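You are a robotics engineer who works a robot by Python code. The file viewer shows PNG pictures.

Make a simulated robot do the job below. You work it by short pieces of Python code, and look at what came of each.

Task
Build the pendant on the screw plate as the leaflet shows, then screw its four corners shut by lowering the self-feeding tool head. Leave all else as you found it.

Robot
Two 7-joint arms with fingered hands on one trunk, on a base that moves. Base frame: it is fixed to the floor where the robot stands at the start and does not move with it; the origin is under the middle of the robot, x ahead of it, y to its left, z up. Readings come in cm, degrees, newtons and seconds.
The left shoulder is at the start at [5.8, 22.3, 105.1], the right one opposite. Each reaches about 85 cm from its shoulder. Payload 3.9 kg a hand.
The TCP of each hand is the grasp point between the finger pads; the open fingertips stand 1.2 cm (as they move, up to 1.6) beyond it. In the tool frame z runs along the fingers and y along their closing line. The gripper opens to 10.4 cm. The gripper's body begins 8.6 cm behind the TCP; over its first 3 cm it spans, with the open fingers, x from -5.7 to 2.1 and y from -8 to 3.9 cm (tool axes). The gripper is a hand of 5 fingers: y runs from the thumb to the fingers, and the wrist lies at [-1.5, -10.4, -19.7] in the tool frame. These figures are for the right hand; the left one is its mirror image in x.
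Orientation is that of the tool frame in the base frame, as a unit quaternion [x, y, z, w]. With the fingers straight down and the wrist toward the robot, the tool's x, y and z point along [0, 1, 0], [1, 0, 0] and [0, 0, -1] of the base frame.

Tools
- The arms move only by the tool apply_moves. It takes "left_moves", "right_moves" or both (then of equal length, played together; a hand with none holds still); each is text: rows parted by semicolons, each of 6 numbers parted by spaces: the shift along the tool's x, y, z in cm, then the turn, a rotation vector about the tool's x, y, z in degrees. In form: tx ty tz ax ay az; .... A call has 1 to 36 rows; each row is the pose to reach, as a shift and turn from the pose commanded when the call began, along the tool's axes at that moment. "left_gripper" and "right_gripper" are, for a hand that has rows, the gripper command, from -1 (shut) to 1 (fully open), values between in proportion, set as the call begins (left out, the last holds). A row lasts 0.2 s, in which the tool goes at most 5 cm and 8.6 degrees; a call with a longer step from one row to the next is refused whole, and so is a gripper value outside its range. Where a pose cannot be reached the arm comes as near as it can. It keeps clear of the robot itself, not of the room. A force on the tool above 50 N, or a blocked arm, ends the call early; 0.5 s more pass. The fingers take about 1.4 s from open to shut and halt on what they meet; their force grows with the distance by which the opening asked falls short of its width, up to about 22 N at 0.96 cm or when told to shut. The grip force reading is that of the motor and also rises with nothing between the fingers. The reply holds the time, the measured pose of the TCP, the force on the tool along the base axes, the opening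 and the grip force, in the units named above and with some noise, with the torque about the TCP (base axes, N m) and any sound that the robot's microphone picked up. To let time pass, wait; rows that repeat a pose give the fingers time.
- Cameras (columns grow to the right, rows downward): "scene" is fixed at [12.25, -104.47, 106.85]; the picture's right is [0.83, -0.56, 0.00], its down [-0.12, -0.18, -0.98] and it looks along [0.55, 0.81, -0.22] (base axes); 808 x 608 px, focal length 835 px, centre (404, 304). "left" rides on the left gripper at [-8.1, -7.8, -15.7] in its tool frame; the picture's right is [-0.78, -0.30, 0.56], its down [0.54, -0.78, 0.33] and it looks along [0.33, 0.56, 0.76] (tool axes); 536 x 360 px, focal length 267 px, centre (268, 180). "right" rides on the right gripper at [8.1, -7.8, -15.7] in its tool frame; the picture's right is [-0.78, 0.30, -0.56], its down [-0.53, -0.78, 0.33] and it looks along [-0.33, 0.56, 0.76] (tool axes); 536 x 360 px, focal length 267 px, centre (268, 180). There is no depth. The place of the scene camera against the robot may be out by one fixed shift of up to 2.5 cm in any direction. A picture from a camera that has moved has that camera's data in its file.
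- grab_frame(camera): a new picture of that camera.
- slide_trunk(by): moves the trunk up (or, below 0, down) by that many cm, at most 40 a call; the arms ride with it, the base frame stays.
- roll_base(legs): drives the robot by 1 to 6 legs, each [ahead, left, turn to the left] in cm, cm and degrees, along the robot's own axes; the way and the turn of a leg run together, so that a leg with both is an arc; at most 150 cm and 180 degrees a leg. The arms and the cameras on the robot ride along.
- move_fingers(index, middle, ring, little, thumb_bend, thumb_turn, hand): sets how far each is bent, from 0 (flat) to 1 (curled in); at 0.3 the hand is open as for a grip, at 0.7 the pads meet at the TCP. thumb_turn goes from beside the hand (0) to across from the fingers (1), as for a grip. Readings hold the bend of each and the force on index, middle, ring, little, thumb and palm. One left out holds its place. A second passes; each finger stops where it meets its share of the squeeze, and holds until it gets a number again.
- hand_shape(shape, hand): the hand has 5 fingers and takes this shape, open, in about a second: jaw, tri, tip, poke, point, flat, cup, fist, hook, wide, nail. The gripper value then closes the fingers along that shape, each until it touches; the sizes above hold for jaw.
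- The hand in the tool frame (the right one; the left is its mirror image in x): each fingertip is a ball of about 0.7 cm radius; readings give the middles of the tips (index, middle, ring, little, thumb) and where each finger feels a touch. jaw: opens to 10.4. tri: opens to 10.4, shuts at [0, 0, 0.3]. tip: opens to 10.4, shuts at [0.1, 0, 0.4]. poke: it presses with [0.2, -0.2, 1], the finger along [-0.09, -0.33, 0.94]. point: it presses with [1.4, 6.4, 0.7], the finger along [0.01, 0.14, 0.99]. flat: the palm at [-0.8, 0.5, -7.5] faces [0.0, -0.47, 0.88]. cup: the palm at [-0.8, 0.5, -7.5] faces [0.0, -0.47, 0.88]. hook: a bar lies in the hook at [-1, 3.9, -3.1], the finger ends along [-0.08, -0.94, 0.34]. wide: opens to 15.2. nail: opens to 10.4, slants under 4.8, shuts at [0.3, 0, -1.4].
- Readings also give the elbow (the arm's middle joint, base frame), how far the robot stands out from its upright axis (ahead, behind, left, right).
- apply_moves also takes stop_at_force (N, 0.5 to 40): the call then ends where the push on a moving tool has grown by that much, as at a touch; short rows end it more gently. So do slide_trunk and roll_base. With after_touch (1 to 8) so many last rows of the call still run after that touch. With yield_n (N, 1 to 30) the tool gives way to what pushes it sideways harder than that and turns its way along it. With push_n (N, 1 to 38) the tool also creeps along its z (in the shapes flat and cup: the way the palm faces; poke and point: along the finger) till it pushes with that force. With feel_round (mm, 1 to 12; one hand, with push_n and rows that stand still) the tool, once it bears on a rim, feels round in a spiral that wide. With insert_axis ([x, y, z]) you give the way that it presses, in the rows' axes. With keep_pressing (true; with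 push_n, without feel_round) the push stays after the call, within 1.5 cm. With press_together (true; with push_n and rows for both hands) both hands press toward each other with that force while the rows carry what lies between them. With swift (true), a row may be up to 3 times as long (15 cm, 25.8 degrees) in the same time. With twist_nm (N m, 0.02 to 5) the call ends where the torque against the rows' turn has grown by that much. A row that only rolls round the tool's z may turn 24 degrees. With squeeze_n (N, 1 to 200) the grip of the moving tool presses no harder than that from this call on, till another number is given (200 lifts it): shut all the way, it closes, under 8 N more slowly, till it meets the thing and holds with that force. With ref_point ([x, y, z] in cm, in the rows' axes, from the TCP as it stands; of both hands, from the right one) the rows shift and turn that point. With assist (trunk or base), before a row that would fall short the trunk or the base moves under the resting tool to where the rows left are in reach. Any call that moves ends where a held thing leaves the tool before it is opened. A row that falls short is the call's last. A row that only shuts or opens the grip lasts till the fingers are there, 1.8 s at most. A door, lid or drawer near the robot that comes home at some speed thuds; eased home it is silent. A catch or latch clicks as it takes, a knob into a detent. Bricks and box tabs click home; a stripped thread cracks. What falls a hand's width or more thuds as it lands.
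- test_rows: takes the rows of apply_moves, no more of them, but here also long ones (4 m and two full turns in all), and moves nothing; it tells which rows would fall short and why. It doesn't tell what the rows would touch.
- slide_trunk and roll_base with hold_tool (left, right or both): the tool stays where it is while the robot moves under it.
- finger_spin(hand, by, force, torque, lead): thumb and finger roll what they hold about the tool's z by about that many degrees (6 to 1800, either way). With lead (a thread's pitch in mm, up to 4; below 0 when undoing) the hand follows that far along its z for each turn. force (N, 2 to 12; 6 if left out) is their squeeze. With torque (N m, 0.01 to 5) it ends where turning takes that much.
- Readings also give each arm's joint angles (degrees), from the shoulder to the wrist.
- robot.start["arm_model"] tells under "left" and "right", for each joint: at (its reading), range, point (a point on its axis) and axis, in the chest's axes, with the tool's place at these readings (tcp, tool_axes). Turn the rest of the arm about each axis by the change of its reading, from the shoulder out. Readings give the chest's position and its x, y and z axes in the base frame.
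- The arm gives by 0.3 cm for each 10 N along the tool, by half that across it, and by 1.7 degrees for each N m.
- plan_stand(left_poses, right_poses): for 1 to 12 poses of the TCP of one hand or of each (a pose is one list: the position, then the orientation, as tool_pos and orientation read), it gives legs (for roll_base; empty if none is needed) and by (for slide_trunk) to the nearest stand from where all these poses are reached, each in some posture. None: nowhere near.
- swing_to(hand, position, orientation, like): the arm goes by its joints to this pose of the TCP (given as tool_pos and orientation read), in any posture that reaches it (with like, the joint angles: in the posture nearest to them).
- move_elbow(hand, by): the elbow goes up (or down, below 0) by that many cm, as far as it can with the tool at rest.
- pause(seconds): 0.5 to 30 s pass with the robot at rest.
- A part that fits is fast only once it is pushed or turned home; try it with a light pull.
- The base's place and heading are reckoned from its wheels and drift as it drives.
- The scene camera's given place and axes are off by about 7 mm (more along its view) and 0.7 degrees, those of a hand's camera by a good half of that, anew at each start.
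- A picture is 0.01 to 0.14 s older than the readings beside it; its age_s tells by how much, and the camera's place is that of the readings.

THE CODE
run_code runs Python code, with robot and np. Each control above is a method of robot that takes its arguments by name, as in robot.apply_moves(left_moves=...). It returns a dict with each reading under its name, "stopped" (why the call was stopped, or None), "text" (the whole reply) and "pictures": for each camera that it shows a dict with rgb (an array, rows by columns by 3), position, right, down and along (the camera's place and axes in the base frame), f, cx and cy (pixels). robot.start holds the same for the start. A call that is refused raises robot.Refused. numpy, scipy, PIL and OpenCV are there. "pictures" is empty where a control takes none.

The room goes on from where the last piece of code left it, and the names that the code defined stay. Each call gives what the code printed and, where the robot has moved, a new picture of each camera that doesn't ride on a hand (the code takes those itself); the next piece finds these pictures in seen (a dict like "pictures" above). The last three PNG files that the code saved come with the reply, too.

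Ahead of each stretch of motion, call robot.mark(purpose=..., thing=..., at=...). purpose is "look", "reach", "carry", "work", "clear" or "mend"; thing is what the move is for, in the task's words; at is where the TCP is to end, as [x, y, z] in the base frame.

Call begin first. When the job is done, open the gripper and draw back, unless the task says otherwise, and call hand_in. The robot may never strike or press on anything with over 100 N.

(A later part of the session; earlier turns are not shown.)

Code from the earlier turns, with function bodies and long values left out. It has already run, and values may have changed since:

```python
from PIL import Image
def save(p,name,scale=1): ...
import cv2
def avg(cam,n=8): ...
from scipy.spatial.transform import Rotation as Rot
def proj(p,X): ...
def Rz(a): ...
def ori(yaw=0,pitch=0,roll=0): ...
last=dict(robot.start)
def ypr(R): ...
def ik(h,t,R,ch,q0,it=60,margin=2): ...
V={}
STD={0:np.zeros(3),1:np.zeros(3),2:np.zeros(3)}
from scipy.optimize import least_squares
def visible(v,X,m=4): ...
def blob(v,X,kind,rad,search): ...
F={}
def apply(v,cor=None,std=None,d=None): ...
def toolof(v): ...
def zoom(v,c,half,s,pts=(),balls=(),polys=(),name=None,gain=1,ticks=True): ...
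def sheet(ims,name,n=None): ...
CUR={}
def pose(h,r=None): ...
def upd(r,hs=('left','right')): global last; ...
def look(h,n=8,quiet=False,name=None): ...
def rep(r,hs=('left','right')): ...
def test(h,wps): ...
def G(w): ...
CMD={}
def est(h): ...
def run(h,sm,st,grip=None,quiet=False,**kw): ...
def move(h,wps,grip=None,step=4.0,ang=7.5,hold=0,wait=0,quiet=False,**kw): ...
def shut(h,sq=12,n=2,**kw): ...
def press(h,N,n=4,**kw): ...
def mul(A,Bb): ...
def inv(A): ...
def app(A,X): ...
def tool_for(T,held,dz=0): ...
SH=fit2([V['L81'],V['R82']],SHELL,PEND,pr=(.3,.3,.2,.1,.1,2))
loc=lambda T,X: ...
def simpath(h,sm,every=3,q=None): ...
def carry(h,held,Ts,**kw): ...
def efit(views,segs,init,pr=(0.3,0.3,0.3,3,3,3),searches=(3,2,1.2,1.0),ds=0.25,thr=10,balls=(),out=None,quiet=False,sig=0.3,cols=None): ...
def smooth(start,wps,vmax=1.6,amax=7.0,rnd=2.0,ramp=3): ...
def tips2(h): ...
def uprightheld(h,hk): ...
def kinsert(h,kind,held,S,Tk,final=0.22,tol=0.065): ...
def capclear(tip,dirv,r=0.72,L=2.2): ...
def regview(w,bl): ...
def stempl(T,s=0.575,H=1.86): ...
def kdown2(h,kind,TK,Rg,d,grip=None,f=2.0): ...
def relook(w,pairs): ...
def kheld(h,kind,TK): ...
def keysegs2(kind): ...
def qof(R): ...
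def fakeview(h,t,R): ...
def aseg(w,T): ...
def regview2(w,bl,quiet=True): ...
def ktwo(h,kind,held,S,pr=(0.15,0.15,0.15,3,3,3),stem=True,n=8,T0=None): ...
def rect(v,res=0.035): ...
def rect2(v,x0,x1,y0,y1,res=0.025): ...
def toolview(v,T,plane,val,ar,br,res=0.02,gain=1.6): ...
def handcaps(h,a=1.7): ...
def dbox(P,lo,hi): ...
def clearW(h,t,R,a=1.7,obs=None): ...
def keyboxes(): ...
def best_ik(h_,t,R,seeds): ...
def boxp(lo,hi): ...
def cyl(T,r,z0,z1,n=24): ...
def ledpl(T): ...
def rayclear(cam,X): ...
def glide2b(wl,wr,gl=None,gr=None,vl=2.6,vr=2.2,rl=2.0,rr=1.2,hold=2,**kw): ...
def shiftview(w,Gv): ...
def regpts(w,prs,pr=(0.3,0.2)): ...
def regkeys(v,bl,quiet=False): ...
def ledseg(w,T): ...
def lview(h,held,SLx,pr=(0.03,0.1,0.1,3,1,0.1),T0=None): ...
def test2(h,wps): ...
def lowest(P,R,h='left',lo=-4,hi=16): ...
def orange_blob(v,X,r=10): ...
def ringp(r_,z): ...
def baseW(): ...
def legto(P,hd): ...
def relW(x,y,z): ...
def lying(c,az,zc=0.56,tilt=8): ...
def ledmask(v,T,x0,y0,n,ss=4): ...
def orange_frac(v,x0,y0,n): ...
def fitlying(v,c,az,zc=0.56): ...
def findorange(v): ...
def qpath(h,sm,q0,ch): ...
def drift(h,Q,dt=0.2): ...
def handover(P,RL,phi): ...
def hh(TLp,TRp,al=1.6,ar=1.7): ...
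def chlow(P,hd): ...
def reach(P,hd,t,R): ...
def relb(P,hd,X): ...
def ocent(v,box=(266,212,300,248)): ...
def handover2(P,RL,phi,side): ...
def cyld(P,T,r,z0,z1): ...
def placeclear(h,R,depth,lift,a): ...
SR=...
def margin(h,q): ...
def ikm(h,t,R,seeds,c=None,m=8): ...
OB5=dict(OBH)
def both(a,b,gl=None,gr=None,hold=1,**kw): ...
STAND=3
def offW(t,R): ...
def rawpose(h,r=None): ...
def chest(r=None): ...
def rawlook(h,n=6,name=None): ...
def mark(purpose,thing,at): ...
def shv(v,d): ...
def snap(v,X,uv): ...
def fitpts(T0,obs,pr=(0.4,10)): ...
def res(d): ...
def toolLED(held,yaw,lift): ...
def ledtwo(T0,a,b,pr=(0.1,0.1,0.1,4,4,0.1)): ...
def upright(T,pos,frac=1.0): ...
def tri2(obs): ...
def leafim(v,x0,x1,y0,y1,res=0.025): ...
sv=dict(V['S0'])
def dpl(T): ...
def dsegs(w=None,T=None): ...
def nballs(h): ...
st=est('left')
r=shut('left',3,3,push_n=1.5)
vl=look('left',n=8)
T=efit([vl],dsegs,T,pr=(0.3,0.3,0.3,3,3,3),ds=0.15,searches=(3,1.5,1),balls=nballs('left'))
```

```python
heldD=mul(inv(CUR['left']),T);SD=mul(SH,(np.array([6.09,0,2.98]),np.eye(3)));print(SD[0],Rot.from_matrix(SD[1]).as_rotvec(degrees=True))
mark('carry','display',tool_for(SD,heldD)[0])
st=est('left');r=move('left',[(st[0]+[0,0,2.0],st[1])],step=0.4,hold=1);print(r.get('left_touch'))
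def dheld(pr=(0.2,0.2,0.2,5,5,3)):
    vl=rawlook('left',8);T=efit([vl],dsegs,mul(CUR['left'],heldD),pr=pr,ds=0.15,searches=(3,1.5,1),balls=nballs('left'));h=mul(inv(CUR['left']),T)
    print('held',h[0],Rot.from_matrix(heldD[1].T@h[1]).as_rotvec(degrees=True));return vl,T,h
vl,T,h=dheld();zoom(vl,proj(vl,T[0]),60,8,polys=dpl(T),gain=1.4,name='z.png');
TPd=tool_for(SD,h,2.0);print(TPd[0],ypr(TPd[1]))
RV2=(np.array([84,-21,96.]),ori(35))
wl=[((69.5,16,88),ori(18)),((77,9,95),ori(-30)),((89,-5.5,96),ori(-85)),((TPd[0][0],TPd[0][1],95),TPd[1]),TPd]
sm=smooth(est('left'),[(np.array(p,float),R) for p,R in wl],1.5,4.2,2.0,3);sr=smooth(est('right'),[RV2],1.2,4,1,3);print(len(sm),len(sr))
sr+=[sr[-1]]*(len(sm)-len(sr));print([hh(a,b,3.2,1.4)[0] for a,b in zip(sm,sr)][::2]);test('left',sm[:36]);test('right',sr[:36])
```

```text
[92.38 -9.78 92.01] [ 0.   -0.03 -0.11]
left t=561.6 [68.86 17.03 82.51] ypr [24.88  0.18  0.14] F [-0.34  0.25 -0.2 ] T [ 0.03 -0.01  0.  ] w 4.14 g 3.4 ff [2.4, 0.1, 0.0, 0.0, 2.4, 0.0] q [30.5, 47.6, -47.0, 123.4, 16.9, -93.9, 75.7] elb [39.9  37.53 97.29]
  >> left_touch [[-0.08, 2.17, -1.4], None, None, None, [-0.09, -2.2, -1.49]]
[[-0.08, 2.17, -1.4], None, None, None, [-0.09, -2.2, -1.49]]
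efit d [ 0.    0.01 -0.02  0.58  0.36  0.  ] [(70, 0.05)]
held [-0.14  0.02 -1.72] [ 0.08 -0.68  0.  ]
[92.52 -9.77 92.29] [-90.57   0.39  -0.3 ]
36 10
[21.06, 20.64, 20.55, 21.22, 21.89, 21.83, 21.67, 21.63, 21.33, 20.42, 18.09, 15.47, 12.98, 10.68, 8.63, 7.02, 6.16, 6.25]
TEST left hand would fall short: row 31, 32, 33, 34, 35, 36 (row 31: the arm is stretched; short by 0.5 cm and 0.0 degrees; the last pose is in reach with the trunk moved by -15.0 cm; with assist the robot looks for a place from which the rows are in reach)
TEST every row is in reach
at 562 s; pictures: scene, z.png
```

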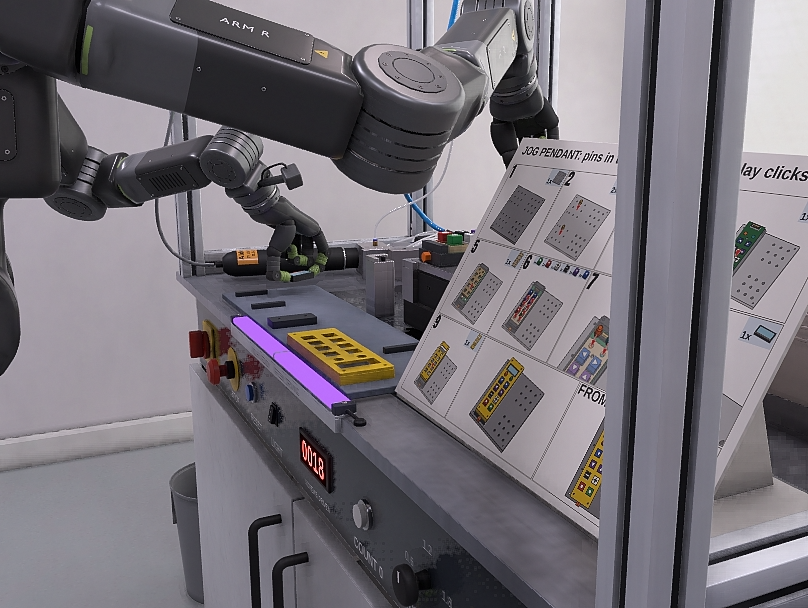

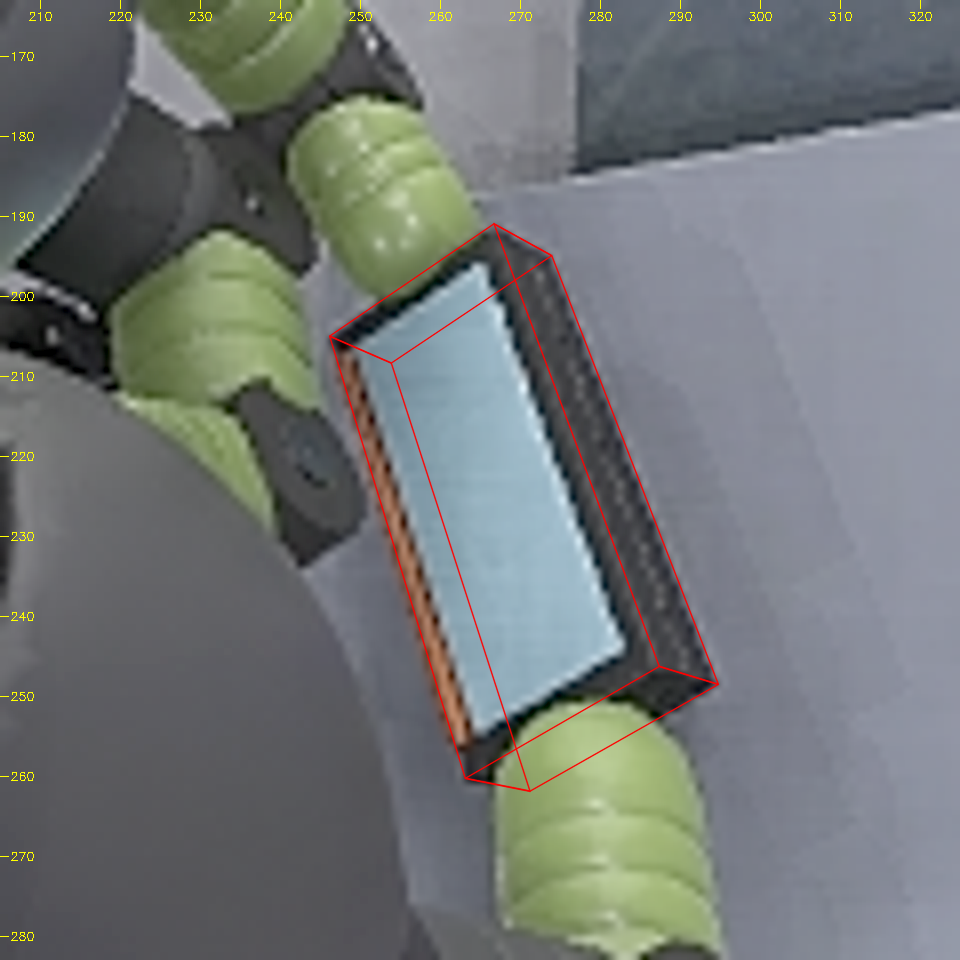

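```python
c0,C0_=chest()
def chz(z,dv=0,du=0,hd=0.6):
    cx=np.interp(z,[84.6,105.7,118],[12,1.97,-1.89]);pt=np.interp(z,[84.6,105.7,118],[30.7,9.67,2.08]);bx=c0[:2]-Rz(0.6)[:2,:2]@[np.interp(c0[2],[105.7,118],[1.97,-1.89]),0]
    return np.r_[bx+[du,dv]+Rz(hd)[:2,:2]@[cx,0],z],Rz(hd)@Rot.from_euler('y',pt,degrees=True).as_matrix()
TF=tool_for(SD,h,0)
for z,dv in ((117.4,0),(113,0),(110,0),(107,0),(117.4,6),(117.4,10)):
    q,e,Pj=ikm('left',*TF,[[68,25,-45,65,80,-81,-44],[80,5,-50,30,90,-80,-60]],c=chz(z,dv),m=2);print(z,dv,np.round(q),round(e,2),np.round(Pj[3]))
    q,e,Pj=ikm('right',*RV2,SR,c=chz(z,dv),m=2);print('   R',np.round(q),round(e,2),np.round(Pj[3]))
```

```text
117.4 0 [ 78.  -3. -53.  25.  84. -75. -72.] 3.43 [ 61.   7. 114.]
   R [ 68.  36. -56.  91.  63. -72.  11.] 0.0 [ 55. -48. 107.]
113 0 [ 85.  -4. -52.  25.  85. -79. -69.] 2.04 [ 62.   7. 112.]
   R [ 74.  37. -53.  94.  65. -78.  13.] 0.0 [ 57. -48. 104.]
110 0 [ 97. -13. -54.   4.  90. -83. -80.] 1.45 [ 64.  11. 107.]
   R [ 78.  37. -52.  96.  67. -82.  15.] 0.0 [ 58. -48. 102.]
107 0 [101. -13. -47.   4.  84. -85. -78.] 0.49 [ 64.   8. 107.]
   R [ 83.  37. -50.  97.  69. -86.  16.] 0.0 [ 59. -48. 100.]
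117.4 6 [ 77.  -8. -54.  25.  82. -71. -68.] 4.75 [ 60.  10. 114.]
   R [ 66.  43. -54.  91.  68. -70.   4.] 0.01 [ 52. -45. 108.]
117.4 10 [ 77. -12. -54.  24.  80. -69. -65.] 6.22 [ 59.  12. 113.]
   R [ 66.  48. -53.  89.  72. -69.  -1.] 0.01 [ 51. -43. 108.]
at 562 s; pictures: none, as the robot has not moved
```

```python
for hnd in ('left','right'):
    q=np.array(last[hnd+'_joint angles'])
    for z in (114,110,107,104.4):
        q,e,Pj=ik(hnd,*pose(hnd),chz(z),q);print(hnd,z,np.round(q),round(e,2),np.round(Pj[3]))
    for i,(p,Q) in enumerate((sm+[TF]) if hnd=='left' else sr[:11]):
        q,e,Pj=ik(hnd,p,Q,chz(104.4),q)
        if i%4==0 or i>=35: print('  ',i,np.round(p),np.round(q),round(e,2),np.round(Pj[3]))
```

```text
left 114 [  34.   48.  -44.  129.   20. -100.   75.] 0.0 [42. 38. 95.]
left 110 [  40.   48.  -41.  134.   25. -107.   74.] 0.01 [45. 38. 91.]
left 107 [  45.   48.  -38.  137.   30. -113.   75.] 0.01 [47. 38. 89.]
left 104.4 [  60.   54.  -47.  139.   40. -113.   83.] 0.02 [49. 40. 91.]
   0 [69. 17. 83.] [  61.   54.  -47.  139.   41. -113.   83.] 0.01 [49. 40. 91.]
   4 [70. 16. 88.] [  71.   53.  -46.  138.   52. -113.   77.] 0.0 [51. 40. 95.]
   8 [72. 13. 91.] [  75.   52.  -44.  132.   58. -104.   60.] 0.0 [53. 40. 96.]
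   12 [75. 11. 93.] [ 78.  48. -43. 124.  64. -97.  43.] 0.0 [54. 38. 96.]
   16 [78.  8. 95.] [ 82.  43. -43. 113.  71. -93.  24.] 0.0 [57. 36. 97.]
   20 [81.  4. 95.] [ 85.  34. -45.  99.  76. -90.   5.] 0.0 [60. 32. 97.]
   24 [85. -0. 96.] [ 89.  23. -47.  81.  82. -89. -16.] 0.0 [63. 27. 99.]
   28 [88. -5. 96.] [ 95.  11. -48.  56.  86. -92. -40.] 0.0 [ 65.  20. 102.]
   32 [92. -9. 95.] [107.  -8. -49.  13.  87. -91. -67.] 0.01 [ 65.   9. 108.]
   35 [ 93. -10.  92.] [106. -11. -50.   7.  87. -89. -72.] 0.08 [ 65.   7. 108.]
   36 [ 93. -10.  90.] [105. -12. -50.   4.  87. -88. -75.] 0.05 [ 65.   7. 108.]
right 114 [ 76.  19. -52.  77.  58. -78.  -7.] 0.0 [ 61. -39. 105.]
right 110 [ 82.  19. -50.  80.  59. -83.  -5.] 0.01 [ 62. -39. 103.]
right 107 [ 87.  19. -49.  81.  60. -87.  -4.] 0.0 [ 64. -39. 101.]
right 104.4 [ 91.  18. -47.  82.  61. -90.  -3.] 0.0 [ 65. -39. 100.]
   0 [ 89. -13.  97.] [ 91.  19. -47.  83.  61. -90.  -2.] 0.0 [ 65. -39.  99.]
   4 [ 87. -17.  97.] [ 87.  25. -44.  91.  63. -93.   6.] 0.02 [ 63. -42.  98.]
   8 [ 84. -21.  96.] [ 83.  31. -40.  97.  65. -95.  14.] 0.01 [ 61. -46.  96.]
at 562 s; pictures: none, as the robot has not moved
```

```python
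cT=chz(c0[2],hd=-15.5)
q,e,Pj=ikm('left',*TF,[[68,25,-45,65,80,-81,-44]],c=cT,m=2);print(np.round(q),round(e,2),np.round(Pj[3]))
bx=np.r_[c0[:2]-Rz(0.6)[:2,:2]@[-1.7,0],0];Dt=mul((bx,Rz(-16)),inv((bx,np.eye(3))))
RV2=(np.array([80,-19,96.5]),ori(36));R1=mul(inv(Dt),RV2);L1=(np.array([71,16.5,94.]),ori(-8));L2=mul(Dt,L1);print(R1[0],ypr(R1[1]),L2[0],ypr(L2[1]))
q,e,Pj=ikm('right',*RV2,SR,c=cT,m=2);print(np.round(q),round(e,2),np.round(Pj[3]),np.round(Pj[5]))
sm=smooth(est('left'),[(np.array([69.2,17,86.]),ori(20)),L1],1.3,4,1.5,3);sr=smooth(est('right'),[R1],1.4,4,1,3);print(len(sm),len(sr))
n_=max(len(sm),len(sr));sm+=[sm[-1]]*(n_-len(sm));sr+=[sr[-1]]*(n_-len(sr));print([hh(a,b,3.2,1.4)[0] for a,b in zip(sm,sr)][::2]);test('left',sm);test('right',sr)
for s in (0,4,8,12,16):
    Ds=mul((bx,Rz(-s)),inv((bx,np.eye(3))));print(s,min((x[0],k) for k,x in clearW('right',*mul(Ds,R1),1.4,OB5).items()),min((x[0],k) for k,x in clearW('left',*mul(Ds,L1),3,OB5).items()))
```

```text
[ 73.  17. -46.  37.  82. -80. -65.] 0.01 [ 66.  13. 108.]
[81.04 -3.94 96.5 ] [52. -0.  0.] [75.99  3.41 94.  ] [-24.  -0.   0.]
[ 72.  16. -61.  84.  62. -73.   7.] 0.0 [ 50. -45. 107.] [ 72. -26. 116.]
12 11
[20.74, 18.59, 16.43, 14.65, 13.09, 12.62]
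TEST every row is in reach
TEST every row is in reach
0 (2.74, 'pend') (10.65, 'disp')
4 (2.45, 'pend') (10.38, 'post2')
8 (2.45, 'pend') (7.35, 'post2')
12 (2.76, 'pend') (4.88, 'post2')
16 (5.02, 'leaf') (4.14, 'post2')
at 562 s; pictures: scene
```

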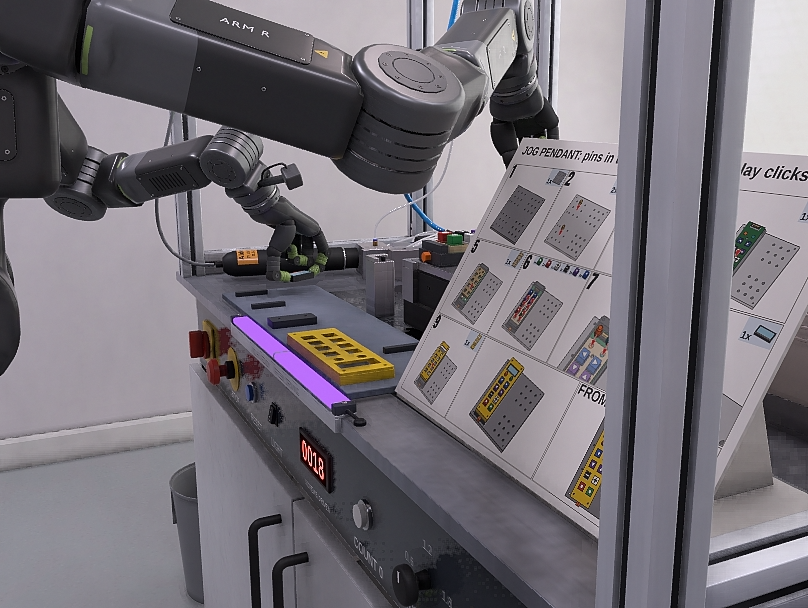

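```python
sr=smooth(est('right'),[RV2],1.4,4,1,3);test('right',sr)
r=both(sm,sr);print(r.get('left_touch'))
vl,T,h=dheld()
if abs(h[0][2]+1.72)<0.12:
    r=upd(robot.roll_base(legs=[[0,0,-16]],hold_tool='right'));CMD.clear();rep(r);print(baseW(),r.get('left_touch'))
    vl,T,h=dheld();save(vl,'l.png',2.5);vr=rawlook('right',8,'r.png')
```

```text
TEST every row is in reach
left t=564.4 [71.09 16.49 93.87] ypr [-7.98 -0.12  0.23] F [-0.03 -0.41 -0.5 ] T [ 0.05 -0.03  0.06] w 4.14 g 3.2 ff [2.3, 0.0, 0.0, 0.1, 2.4, 0.1] q [44.3, 56.8, -39.2, 125.1, 48.1, -82.9, 42.6] elb [ 41.48  41.3  103.99]
right t=564.4 [ 79.97 -18.87  96.53] ypr [35.76 -0.02  0.26] F [ 0.56 -0.31 -0.3 ] T [-0.03  0.01 -0.02] w 1.01 g 0.1 ff [0.0, 0.0, 0.0, 0.0, 0.1, 0.1] q [60.6, 33.8, -47.0, 100.9, 56.6, -80.6, 14.9] elb [ 53.17 -46.94 103.56]
  >> left_touch [[-0.1, 2.28, -1.44], None, None, None, [-0.16, -2.18, -1.55]]
[[-0.1, 2.28, -1.44], None, None, None, [-0.16, -2.18, -1.55]]
efit d [ 0.01  0.   -0.02  0.36 -0.01  0.04] [(70, 0.06)]
held [-0.14  0.02 -1.72] [ 0.04 -0.36  0.05]
left t=567.2 [76.24  2.97 93.86] ypr [-24.54  -0.3    0.16] F [-0.22 -0.54 -0.9 ] T [-0.02  0.01  0.01] w 4.14 g 2.9 ff [2.4, 0.0, 0.0, 0.0, 2.3, 0.1] q [44.3, 56.8, -39.2, 125.2, 48.0, -82.9, 42.8] elb [ 54.95  34.81 104.05]
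right t=567.2 [ 79.83 -19.4   96.53] ypr [35.25 -0.28  0.23] F [-1.05 -0.37 -0.2 ] T [-0.01  0.01 -0.03] w 1.01 g 0.0 ff [0.0, 0.0, 0.0, 0.0, 0.1, 0.0] q [67.4, 12.9, -53.6, 84.2, 56.8, -78.0, 5.1] elb [ 49.34 -43.63 104.45]
  >> left_touch [[-0.05, 2.19, -1.26], None, None, None, [-0.06, -2.19, -1.49]]
(array([26.3, -7.9]), -15.8) [[-0.05, 2.19, -1.26], None, None, None, [-0.06, -2.19, -1.49]]
efit d [ 0.01  0.   -0.02  0.59 -0.1   0.04] [(70, 0.06)]
held [-0.14  0.03 -1.72] [ 0.15 -0.58  0.04]
at 567 s; pictures: scene, l.png, r.png
```

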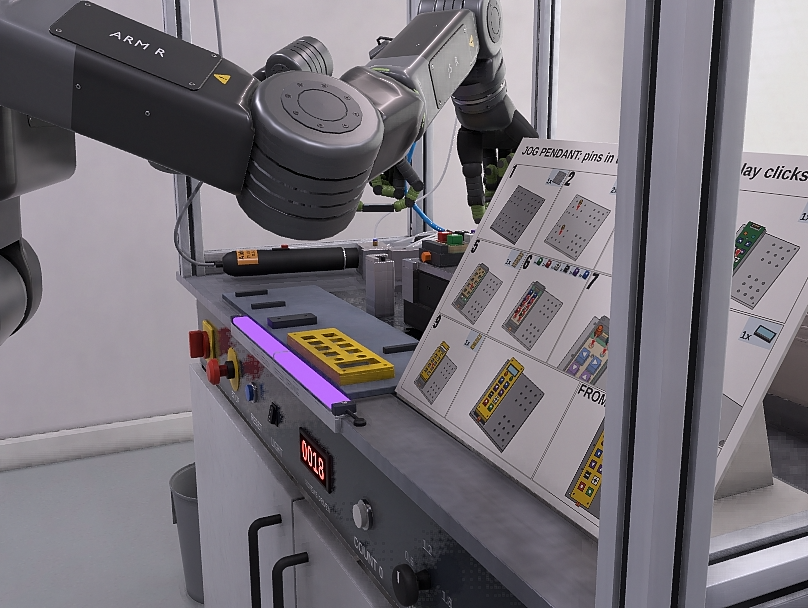

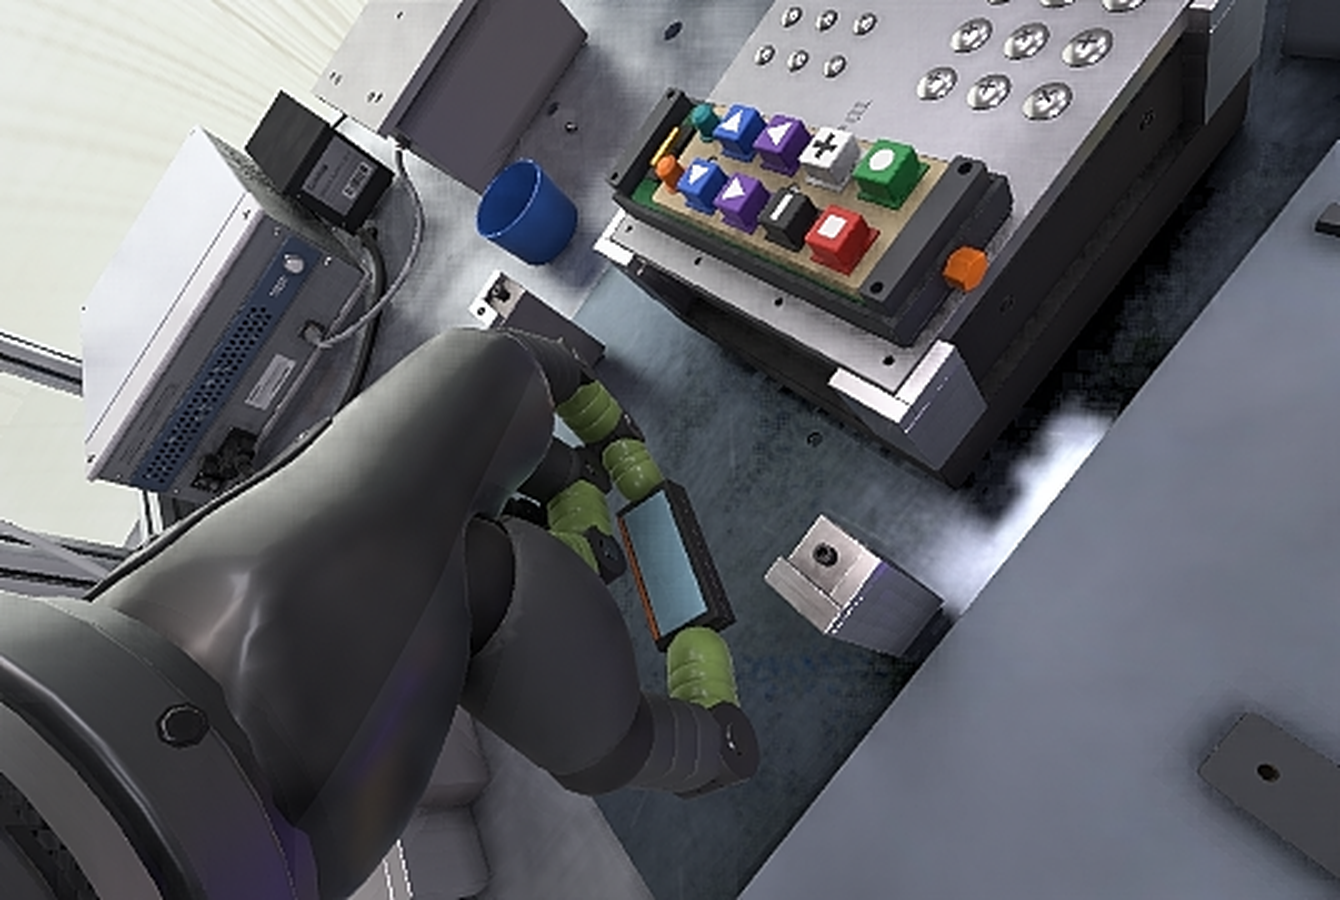

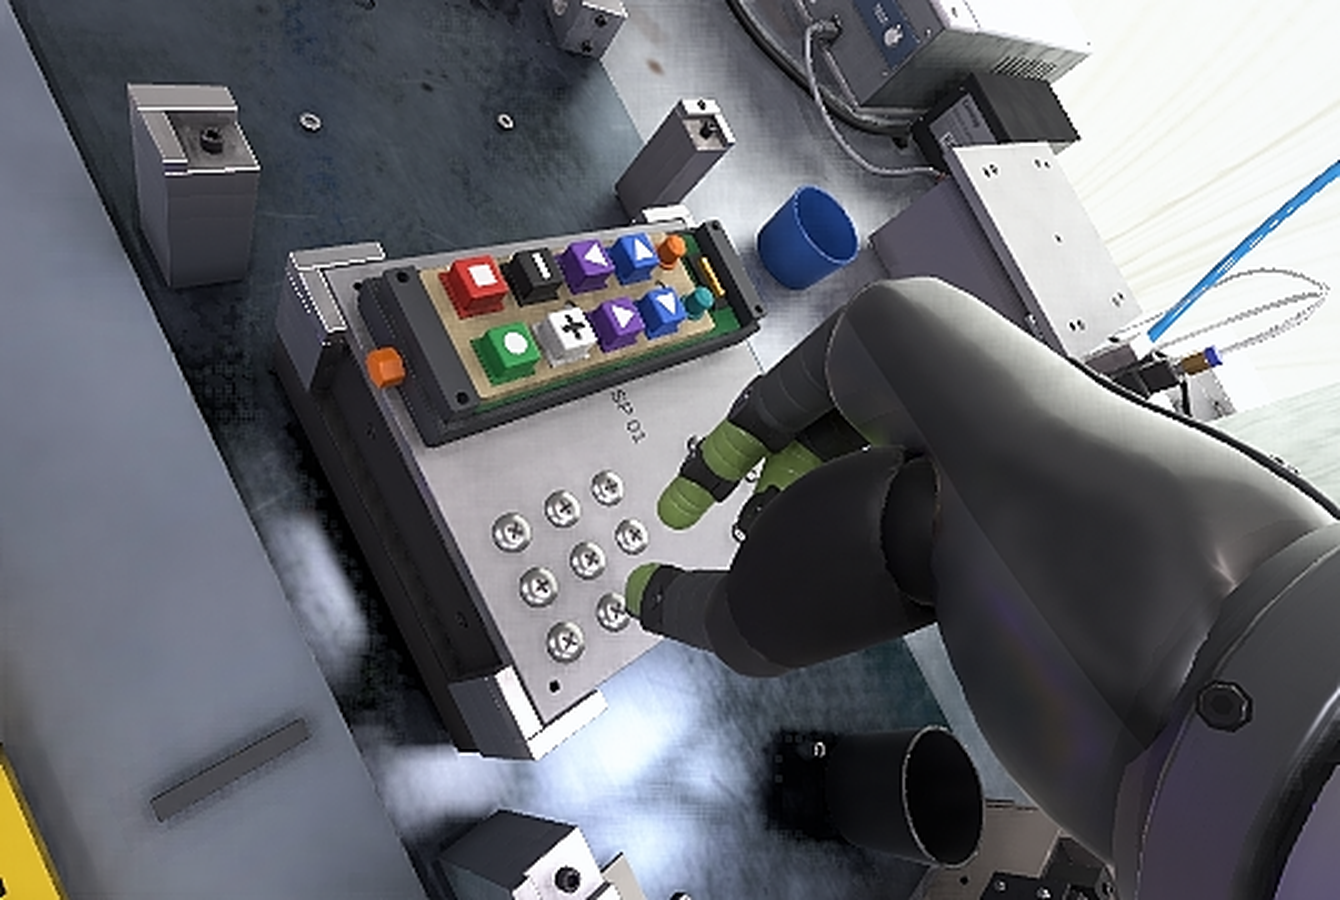

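```python
def restand(views,search=0.5,names=None):
    global STAND
    obs=[]
    for v in views:
        for k,f in F.items():
            if f.get('gone') or (names and k not in names): continue
            vv=dict(v);vv['nomask']=False
            if visible(vv,f['X'],8):
                o=blob(v,f['X'],f['kind'],f['rad'],search)
                if o is not None: obs.append((v,k,o))
    n=STAND+1;STD[n]=STD[STAND].copy()
    for v in views: v['stand']=n;v.pop('d',None)
    def res(sd):
        STD[n]=sd+1e-9
        for v in views: apply(v)
        return np.ravel([proj(v,F[k]['X'])-o for v,k,o in obs])
    s=least_squares(res,STD[n].copy(),loss='soft_l1',f_scale=0.5);e=res(s.x).reshape(-1,2);print(np.round(s.x,2),[(v['h'][0]+k,round(float(np.linalg.norm(x)),1)) for (v,k,o),x in zip(obs,e)])
    STAND=n;CUR.clear();CMD.clear()
    for v in views: v['tool']=toolof(v);CUR[v['h']]=v['tool']
restand([vl,vr]);ch=chest()
heldD=h;TPd=tool_for(SD,heldD,1.6)
wl=[((84,-1,95),ori(-60)),((91,-8,94.3),ori(-88)),((TPd[0][0],TPd[0][1],93.3),TPd[1]),TPd]
sm=smooth(est('left'),[(np.array(p,float),R) for p,R in wl],1.3,4.0,1.5,3);print(len(sm));test('left',sm+[tool_for(SD,heldD,-0.3)]);print([hh(a,CUR['right'],3.2,1.4)[0] for a in sm][::2])
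q=simpath('left',sm,every=3)
```

```text
[0.48 0.28 0.25] [('lpa', 0.5), ('lpc', 0.4), ('lpe', 0.4), ('lpf', 0.3), ('lhA', 1.3), ('lsh0', 0.8), ('lsh1', 0.6), ('lsh2', 0.1), ('lsh3', 0.2), ('rpa', 1.7), ('rpb', 0.7), ('rpc', 1.1), ('rw2', 0.7), ('rpf', 3.6), ('rsh0', 0.6), ('rsh1', 0.5), ('rsh2', 0.4), ('rsh3', 0.4)]
22
TEST every row is in reach
[12.68, 12.94, 13.39, 12.85, 11.83, 10.71, 9.43, 8.57, 8.18, 8.34, 8.59]
0 [76.3  3.  94. ] [ 45.  56. -40. 124.  48. -82.  41.] 0.01 elb [ 56.  35. 104.] 
3 [78.6  1.8 94.3] [ 48.  54. -40. 117.  55. -77.  27.] 0.0 elb [ 57.  34. 104.] 
6 [81.2  0.4 94.6] [ 52.  51. -41. 107.  64. -74.  10.] 0.0 elb [ 58.  32. 104.] 
9 [83.8 -0.9 95. ] [ 56.  46. -42.  96.  72. -74.  -8.] 0.0 elb [ 60.  30. 105.] 
12 [86.5 -3.5 94.7] [ 61.  39. -44.  83.  77. -76. -24.] 0.0 elb [ 63.  26. 105.] 
15 [89.2 -6.2 94.5] [ 67.  31. -45.  67.  81. -79. -41.] 0.0 elb [ 65.  21. 106.] 
18 [91.7 -8.9 93.8] [ 74.  21. -47.  47.  83. -82. -58.] 0.0 elb [ 67.  15. 109.] 
21 [92.5 -9.8 91.9] [ 74.  18. -47.  39.  84. -81. -64.] 0.0 elb [ 67.  13. 109.]
at 567 s; pictures: scene
```

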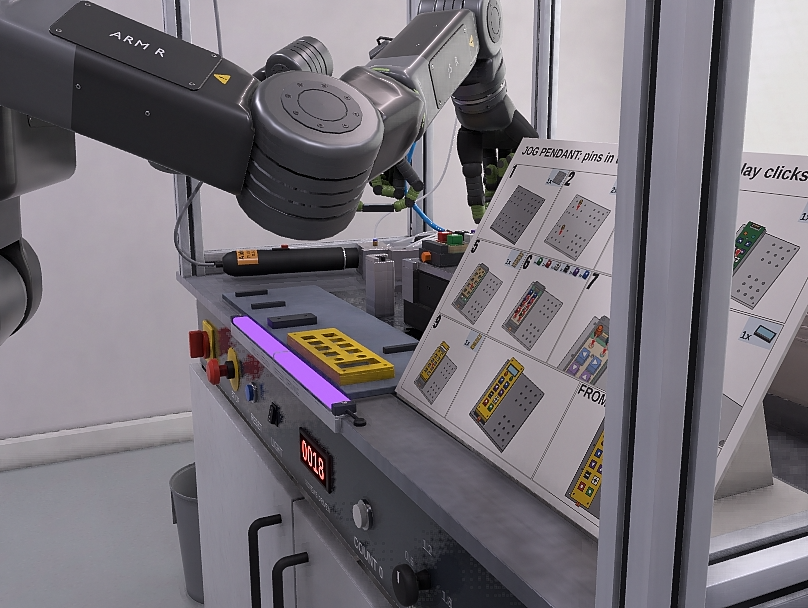

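```python
st=est('left');r=run('left',sm+[sm[-1]]*2,st);print(r.get('left_touch'))
def dview(T0=None,pr=(0.15,0.15,0.15,4,4,2),show=True):
    wl_=rawlook('left',8);wr_=rawlook('right',8);wl_['nomask']=False;wr_['nomask']=False
    Tm=mul(wl_['tool'],heldD) if T0 is None else T0
    bl=nballs('left')+[(app(Tm,[0,y,-0.4]),1.2) for y in (-1.5,0,1.5)]
    a=regkeys(regkeys(wl_,bl,True),bl);b=regkeys(regkeys(wr_,bl,True),bl);CUR['left']=a['tool'];CUR['right']=b['tool']
    Tm=mul(a['tool'],heldD) if T0 is None else T0
    T=efit([a,b],dsegs,Tm,pr=pr,ds=0.15,searches=(2.5,1.5,1),balls=nballs('left'))
    print('disp in SH',loc(SH,T[0]),'rot',Rot.from_matrix(SH[1].T@T[1]).as_rotvec(degrees=True),'held',loc(a['tool'],T[0]))
    if show:
        con=[app(SH,p) for p in boxp([6.16,-1.44,2.03],[7.0,1.44,2.03])[:1]]+[app(SH,[[6.57,-1,2.46],[6.57,1,2.46]])]
        sheet([zoom(a,proj(a,app(T,[0,0,-0.7])),50,8,polys=dpl(T)[1:2]+con,gain=1.6),zoom(b,proj(b,app(T,[0,0,-0.7])),25,16,polys=dpl(T)[1:2]+con,gain=1.6)],'z.png')
    return T,a,b
T,a,b=dview()
```

```text
left t=572.1 [92.71 -9.76 91.89] ypr [-90.65   0.25  -0.21] F [ 0.33 -0.76  0.7 ] T [-0.01  0.02 -0.01] w 4.14 g 2.8 ff [2.3, 0.1, 0.1, 0.0, 2.2, 0.0] q [74.1, 17.8, -45.7, 39.3, 82.4, -81.5, -63.7] elb [ 66.18  12.78 108.65]
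  >> left_mean force [0.13, -0.09, -0.37]
  >> left_touch [[-0.16, 2.25, -1.38], None, None, None, [-0.14, -2.2, -1.55]]
[[-0.16, 2.25, -1.38], None, None, None, [-0.14, -2.2, -1.55]]
efit d [-0.   -0.   -0.   -0.04  0.   -0.03] [(223, 0.27)]
efit d [-0.01 -0.    0.    0.05  0.06  0.02] [(223, 0.18)]
efit d [ 0.07 -0.06 -0.13 -1.02 -0.38 -0.1 ] [(45, 0.07), (69, 0.1)]
disp in SH [ 6.35 -0.1   4.56] rot [-0.8  -0.23  0.11] held [-0.07  0.09 -1.59]
at 572 s; pictures: scene, z.png
```

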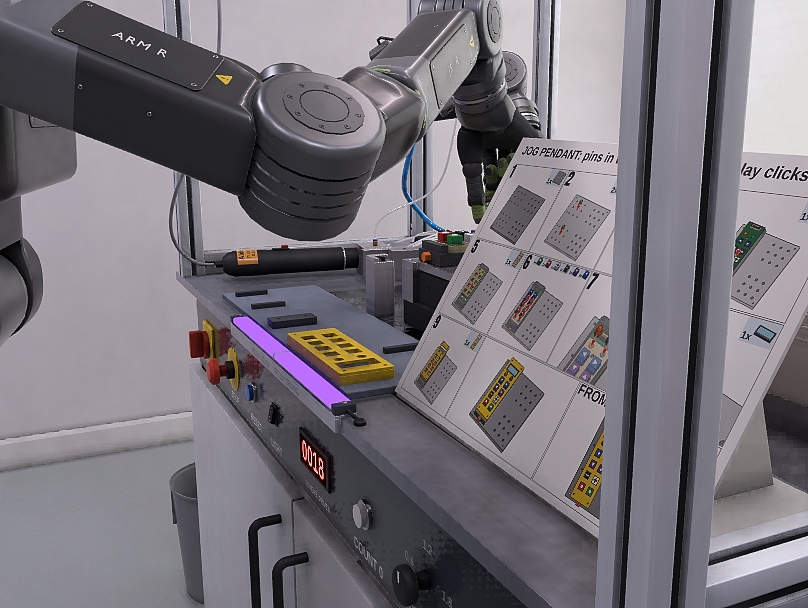

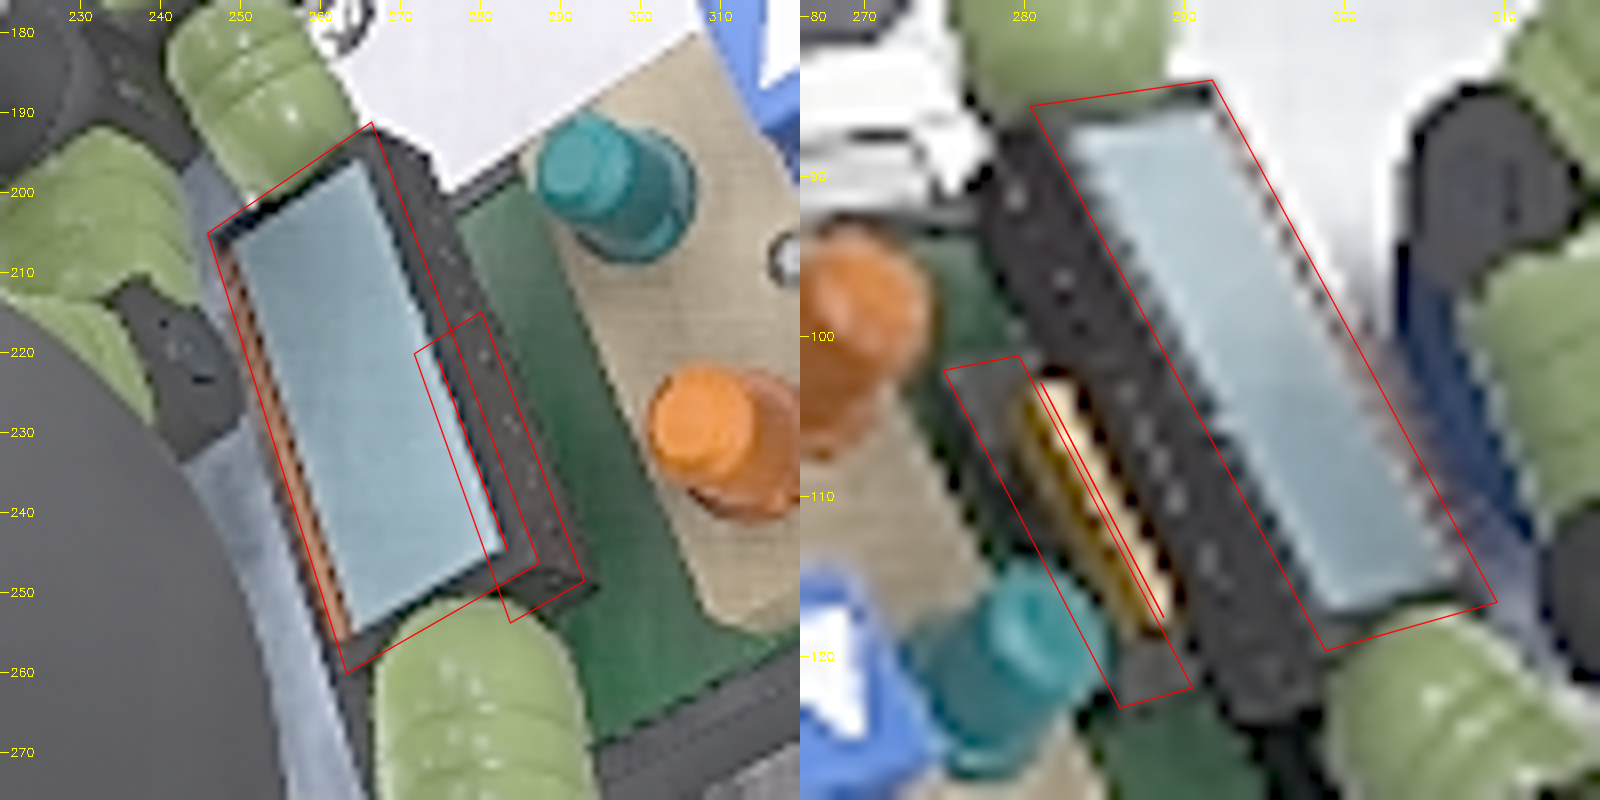

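```python
r=upd(robot.pause(seconds=1.5),())
s1=avg('scene',6)['rgb'];s0=V['S0']['rgb']
f=lambda im:cv2.resize((255*(im[0:300,120:380]/255.)**(1/1.4)).astype(np.uint8),None,fx=3,fy=3,interpolation=cv2.INTER_CUBIC)
Image.fromarray(np.hstack([f(s0),f(s1)])).save('z.png')
```

```text
at 574 s; pictures: scene, z.png
```

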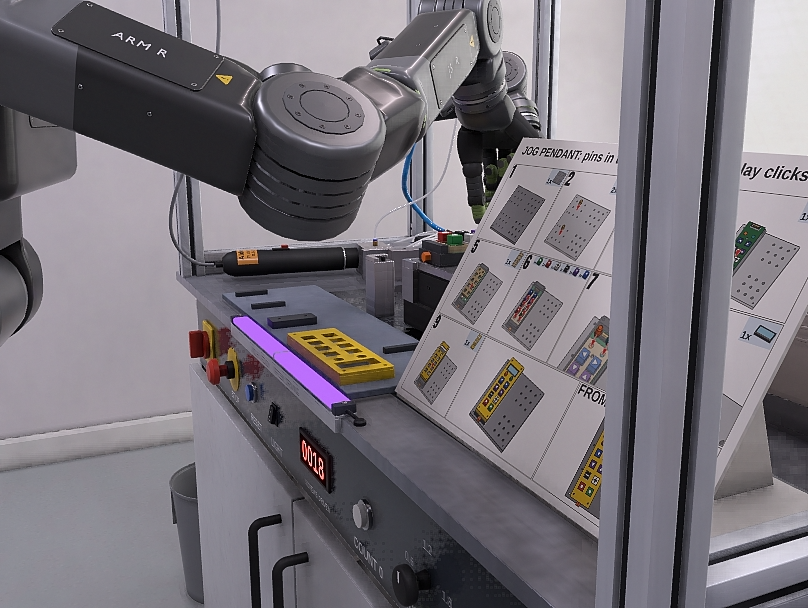

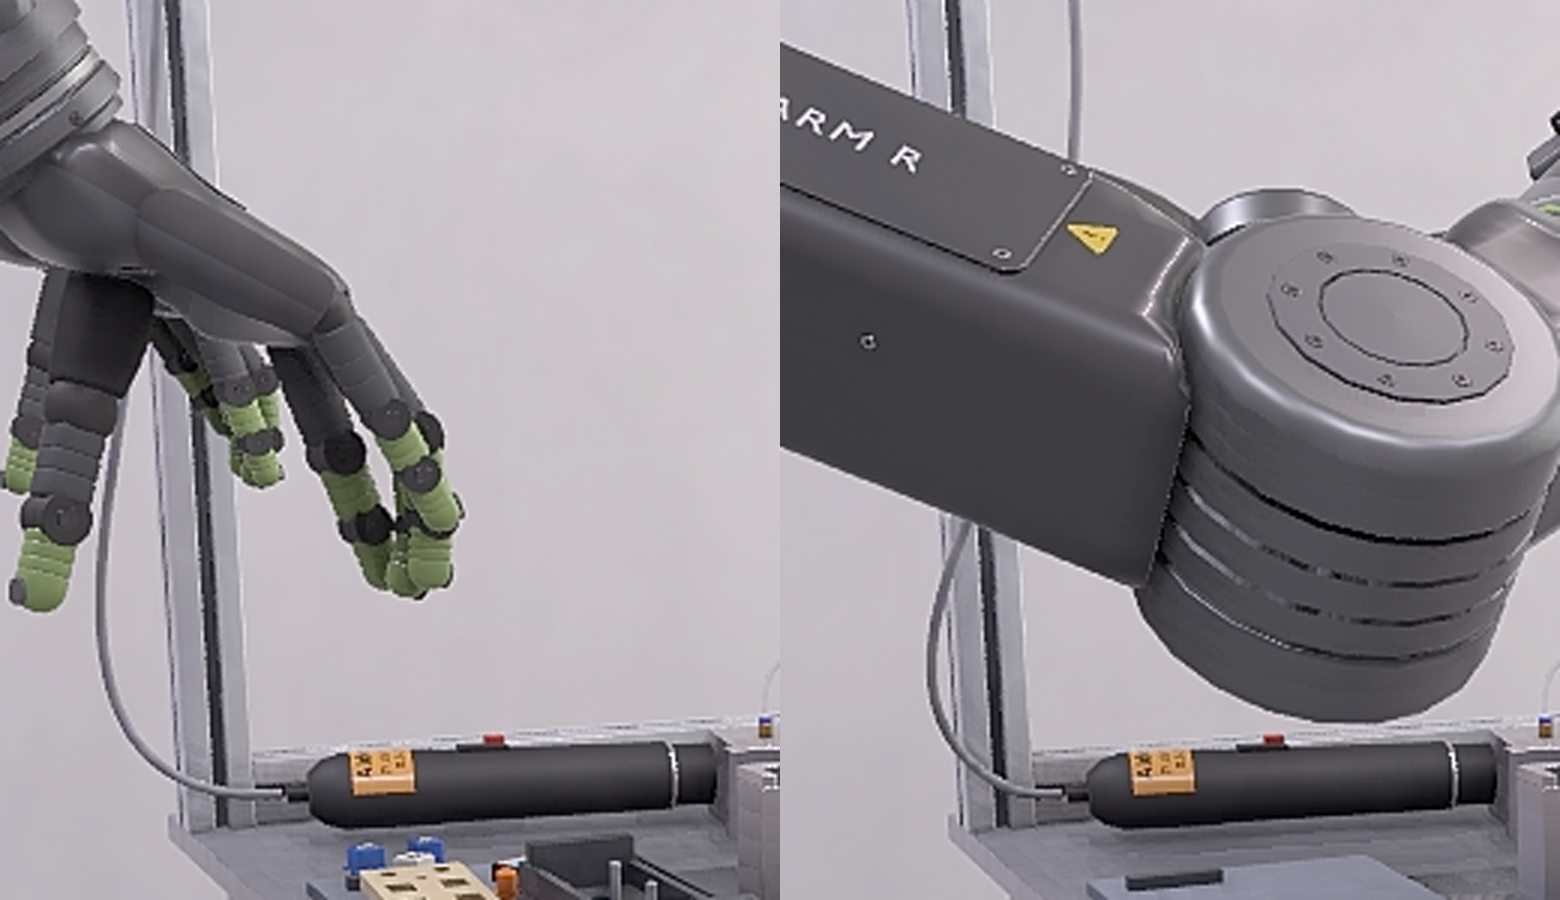

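```python
heldD=mul(inv(a['tool']),T);SD=mul(SH,(np.array([6.11,0,2.98]),np.eye(3)))
r=carry('left',heldD,[(SD[0]+[0,0,1.2],SD[1]),(SD[0]+[0,0,0.68],SD[1])],step=0.25,hold=2)
T,a,b=dview(pr=(0.05,0.05,0.05,2,2,1))
```

```text
left t=575.8 [92.27 -9.61 90.87] ypr [-90.65  -0.42  -0.5 ] F [ 0.52  1.2  -0.4 ] T [-0.02 -0.   -0.01] w 4.14 g 2.8 ff [2.4, 0.1, 0.0, 0.1, 2.3, 0.0] q [73.2, 18.0, -45.9, 39.8, 81.9, -81.2, -63.5] elb [ 65.58  12.98 108.12]
  >> left_mean force [-0.09, -0.08, -0.03]
  >> left_touch [[-0.06, 2.23, -1.41], None, None, None, [-0.11, -2.21, -1.47]]
efit d [ 0.   -0.   -0.   -0.05 -0.02 -0.03] [(221, 0.25)]
efit d [ 0.    0.   -0.    0.06  0.03 -0.  ] [(223, 0.16)]
efit d [-0.01  0.01  0.04  0.66 -0.45 -0.07] [(45, 0.05), (65, 0.07)]
disp in SH [6.07 0.02 3.61] rot [ 0.54 -0.31 -0.01] held [-0.08  0.08 -1.63]
at 576 s; pictures: scene, z.png
```

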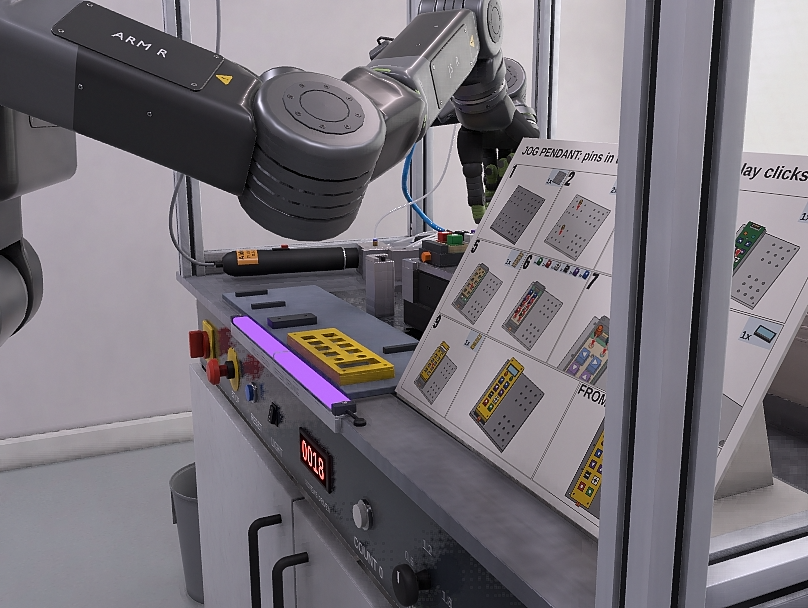

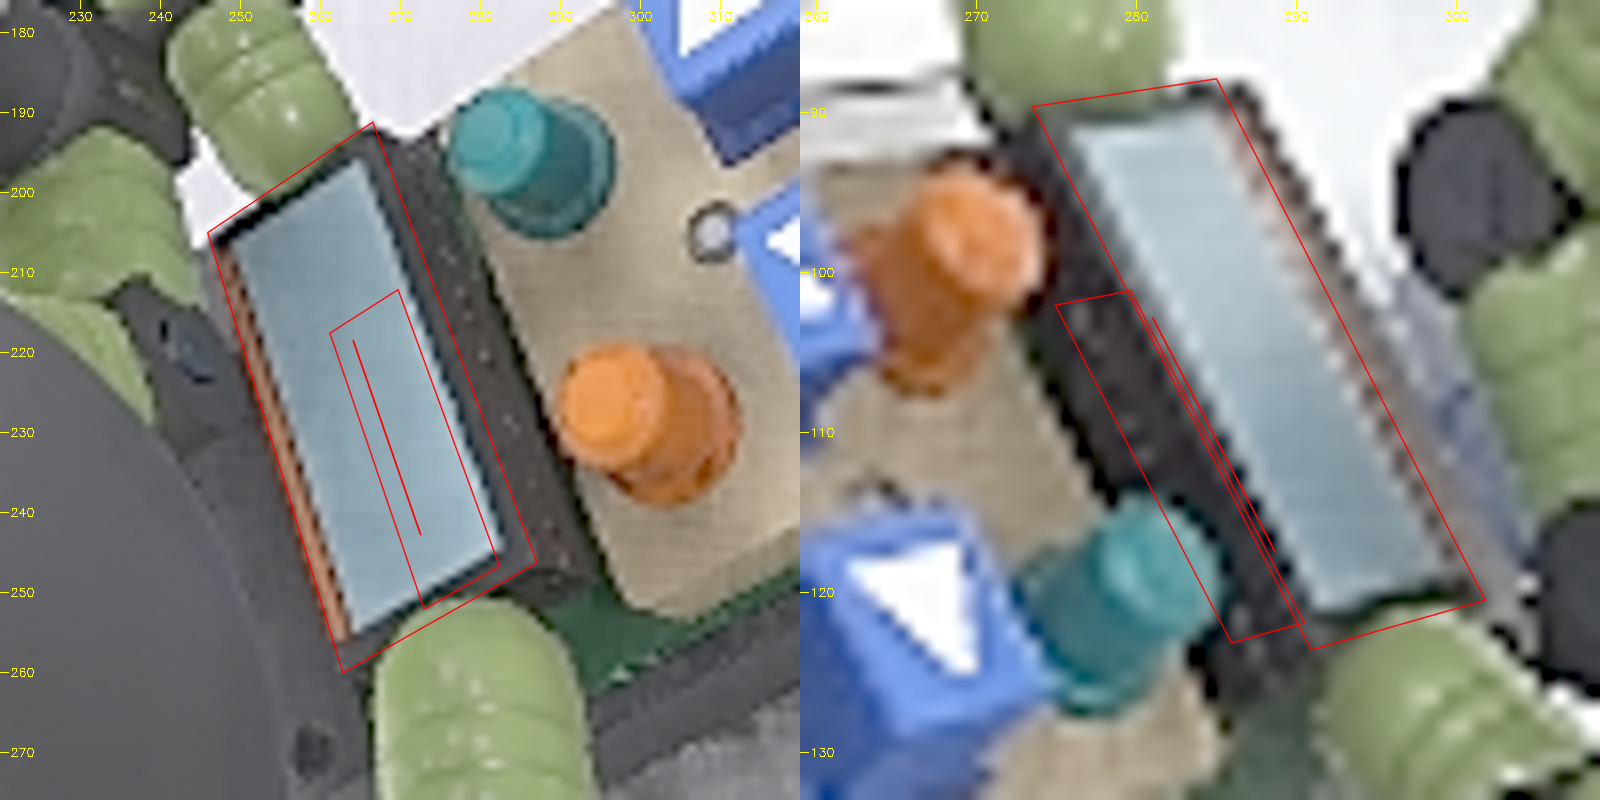

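```python
mark('work','display',tool_for(SD,heldD)[0])
st=est('left');r=move('left',[(st[0]+[0.03,-0.01,-0.08],st[1]),(st[0]+[0.03,-0.01,-0.36],st[1])],step=0.08,hold=3);print(r.get('left_touch'))
T,a,b=dview(pr=(0.08,0.08,0.08,6,6,1))
```

```text
left t=577.7 [92.38 -9.65 90.71] ypr [-90.65  -0.41  -0.61] F [-1.25  0.81  1.3 ] T [0. 0. 0.] w 4.14 g 3.0 ff [2.6, 0.1, 0.0, 0.0, 2.7, 0.0] q [73.2, 17.6, -45.9, 38.9, 81.9, -81.0, -64.1] elb [ 65.95  12.89 108.28]
  >> left_mean force [-0.51, 0.05, 0.84]
  >> left_touch [[-0.12, 2.15, -1.45], None, None, None, [-0.11, -2.2, -1.49]]
[[-0.12, 2.15, -1.45], None, None, None, [-0.11, -2.2, -1.49]]
efit d [ 0.   -0.01 -0.   -0.08 -0.02 -0.03] [(223, 0.23)]
efit d [-0.   -0.    0.    0.04  0.07  0.02] [(223, 0.17)]
efit d [-0.04  0.    0.09  0.05 -4.13 -0.18] [(45, 0.05), (69, 0.11)]
disp in SH [ 6.09 -0.    3.39] rot [-0.13 -4.03 -0.08] held [-0.11  0.08 -1.68]
at 578 s; pictures: scene, z.png
```

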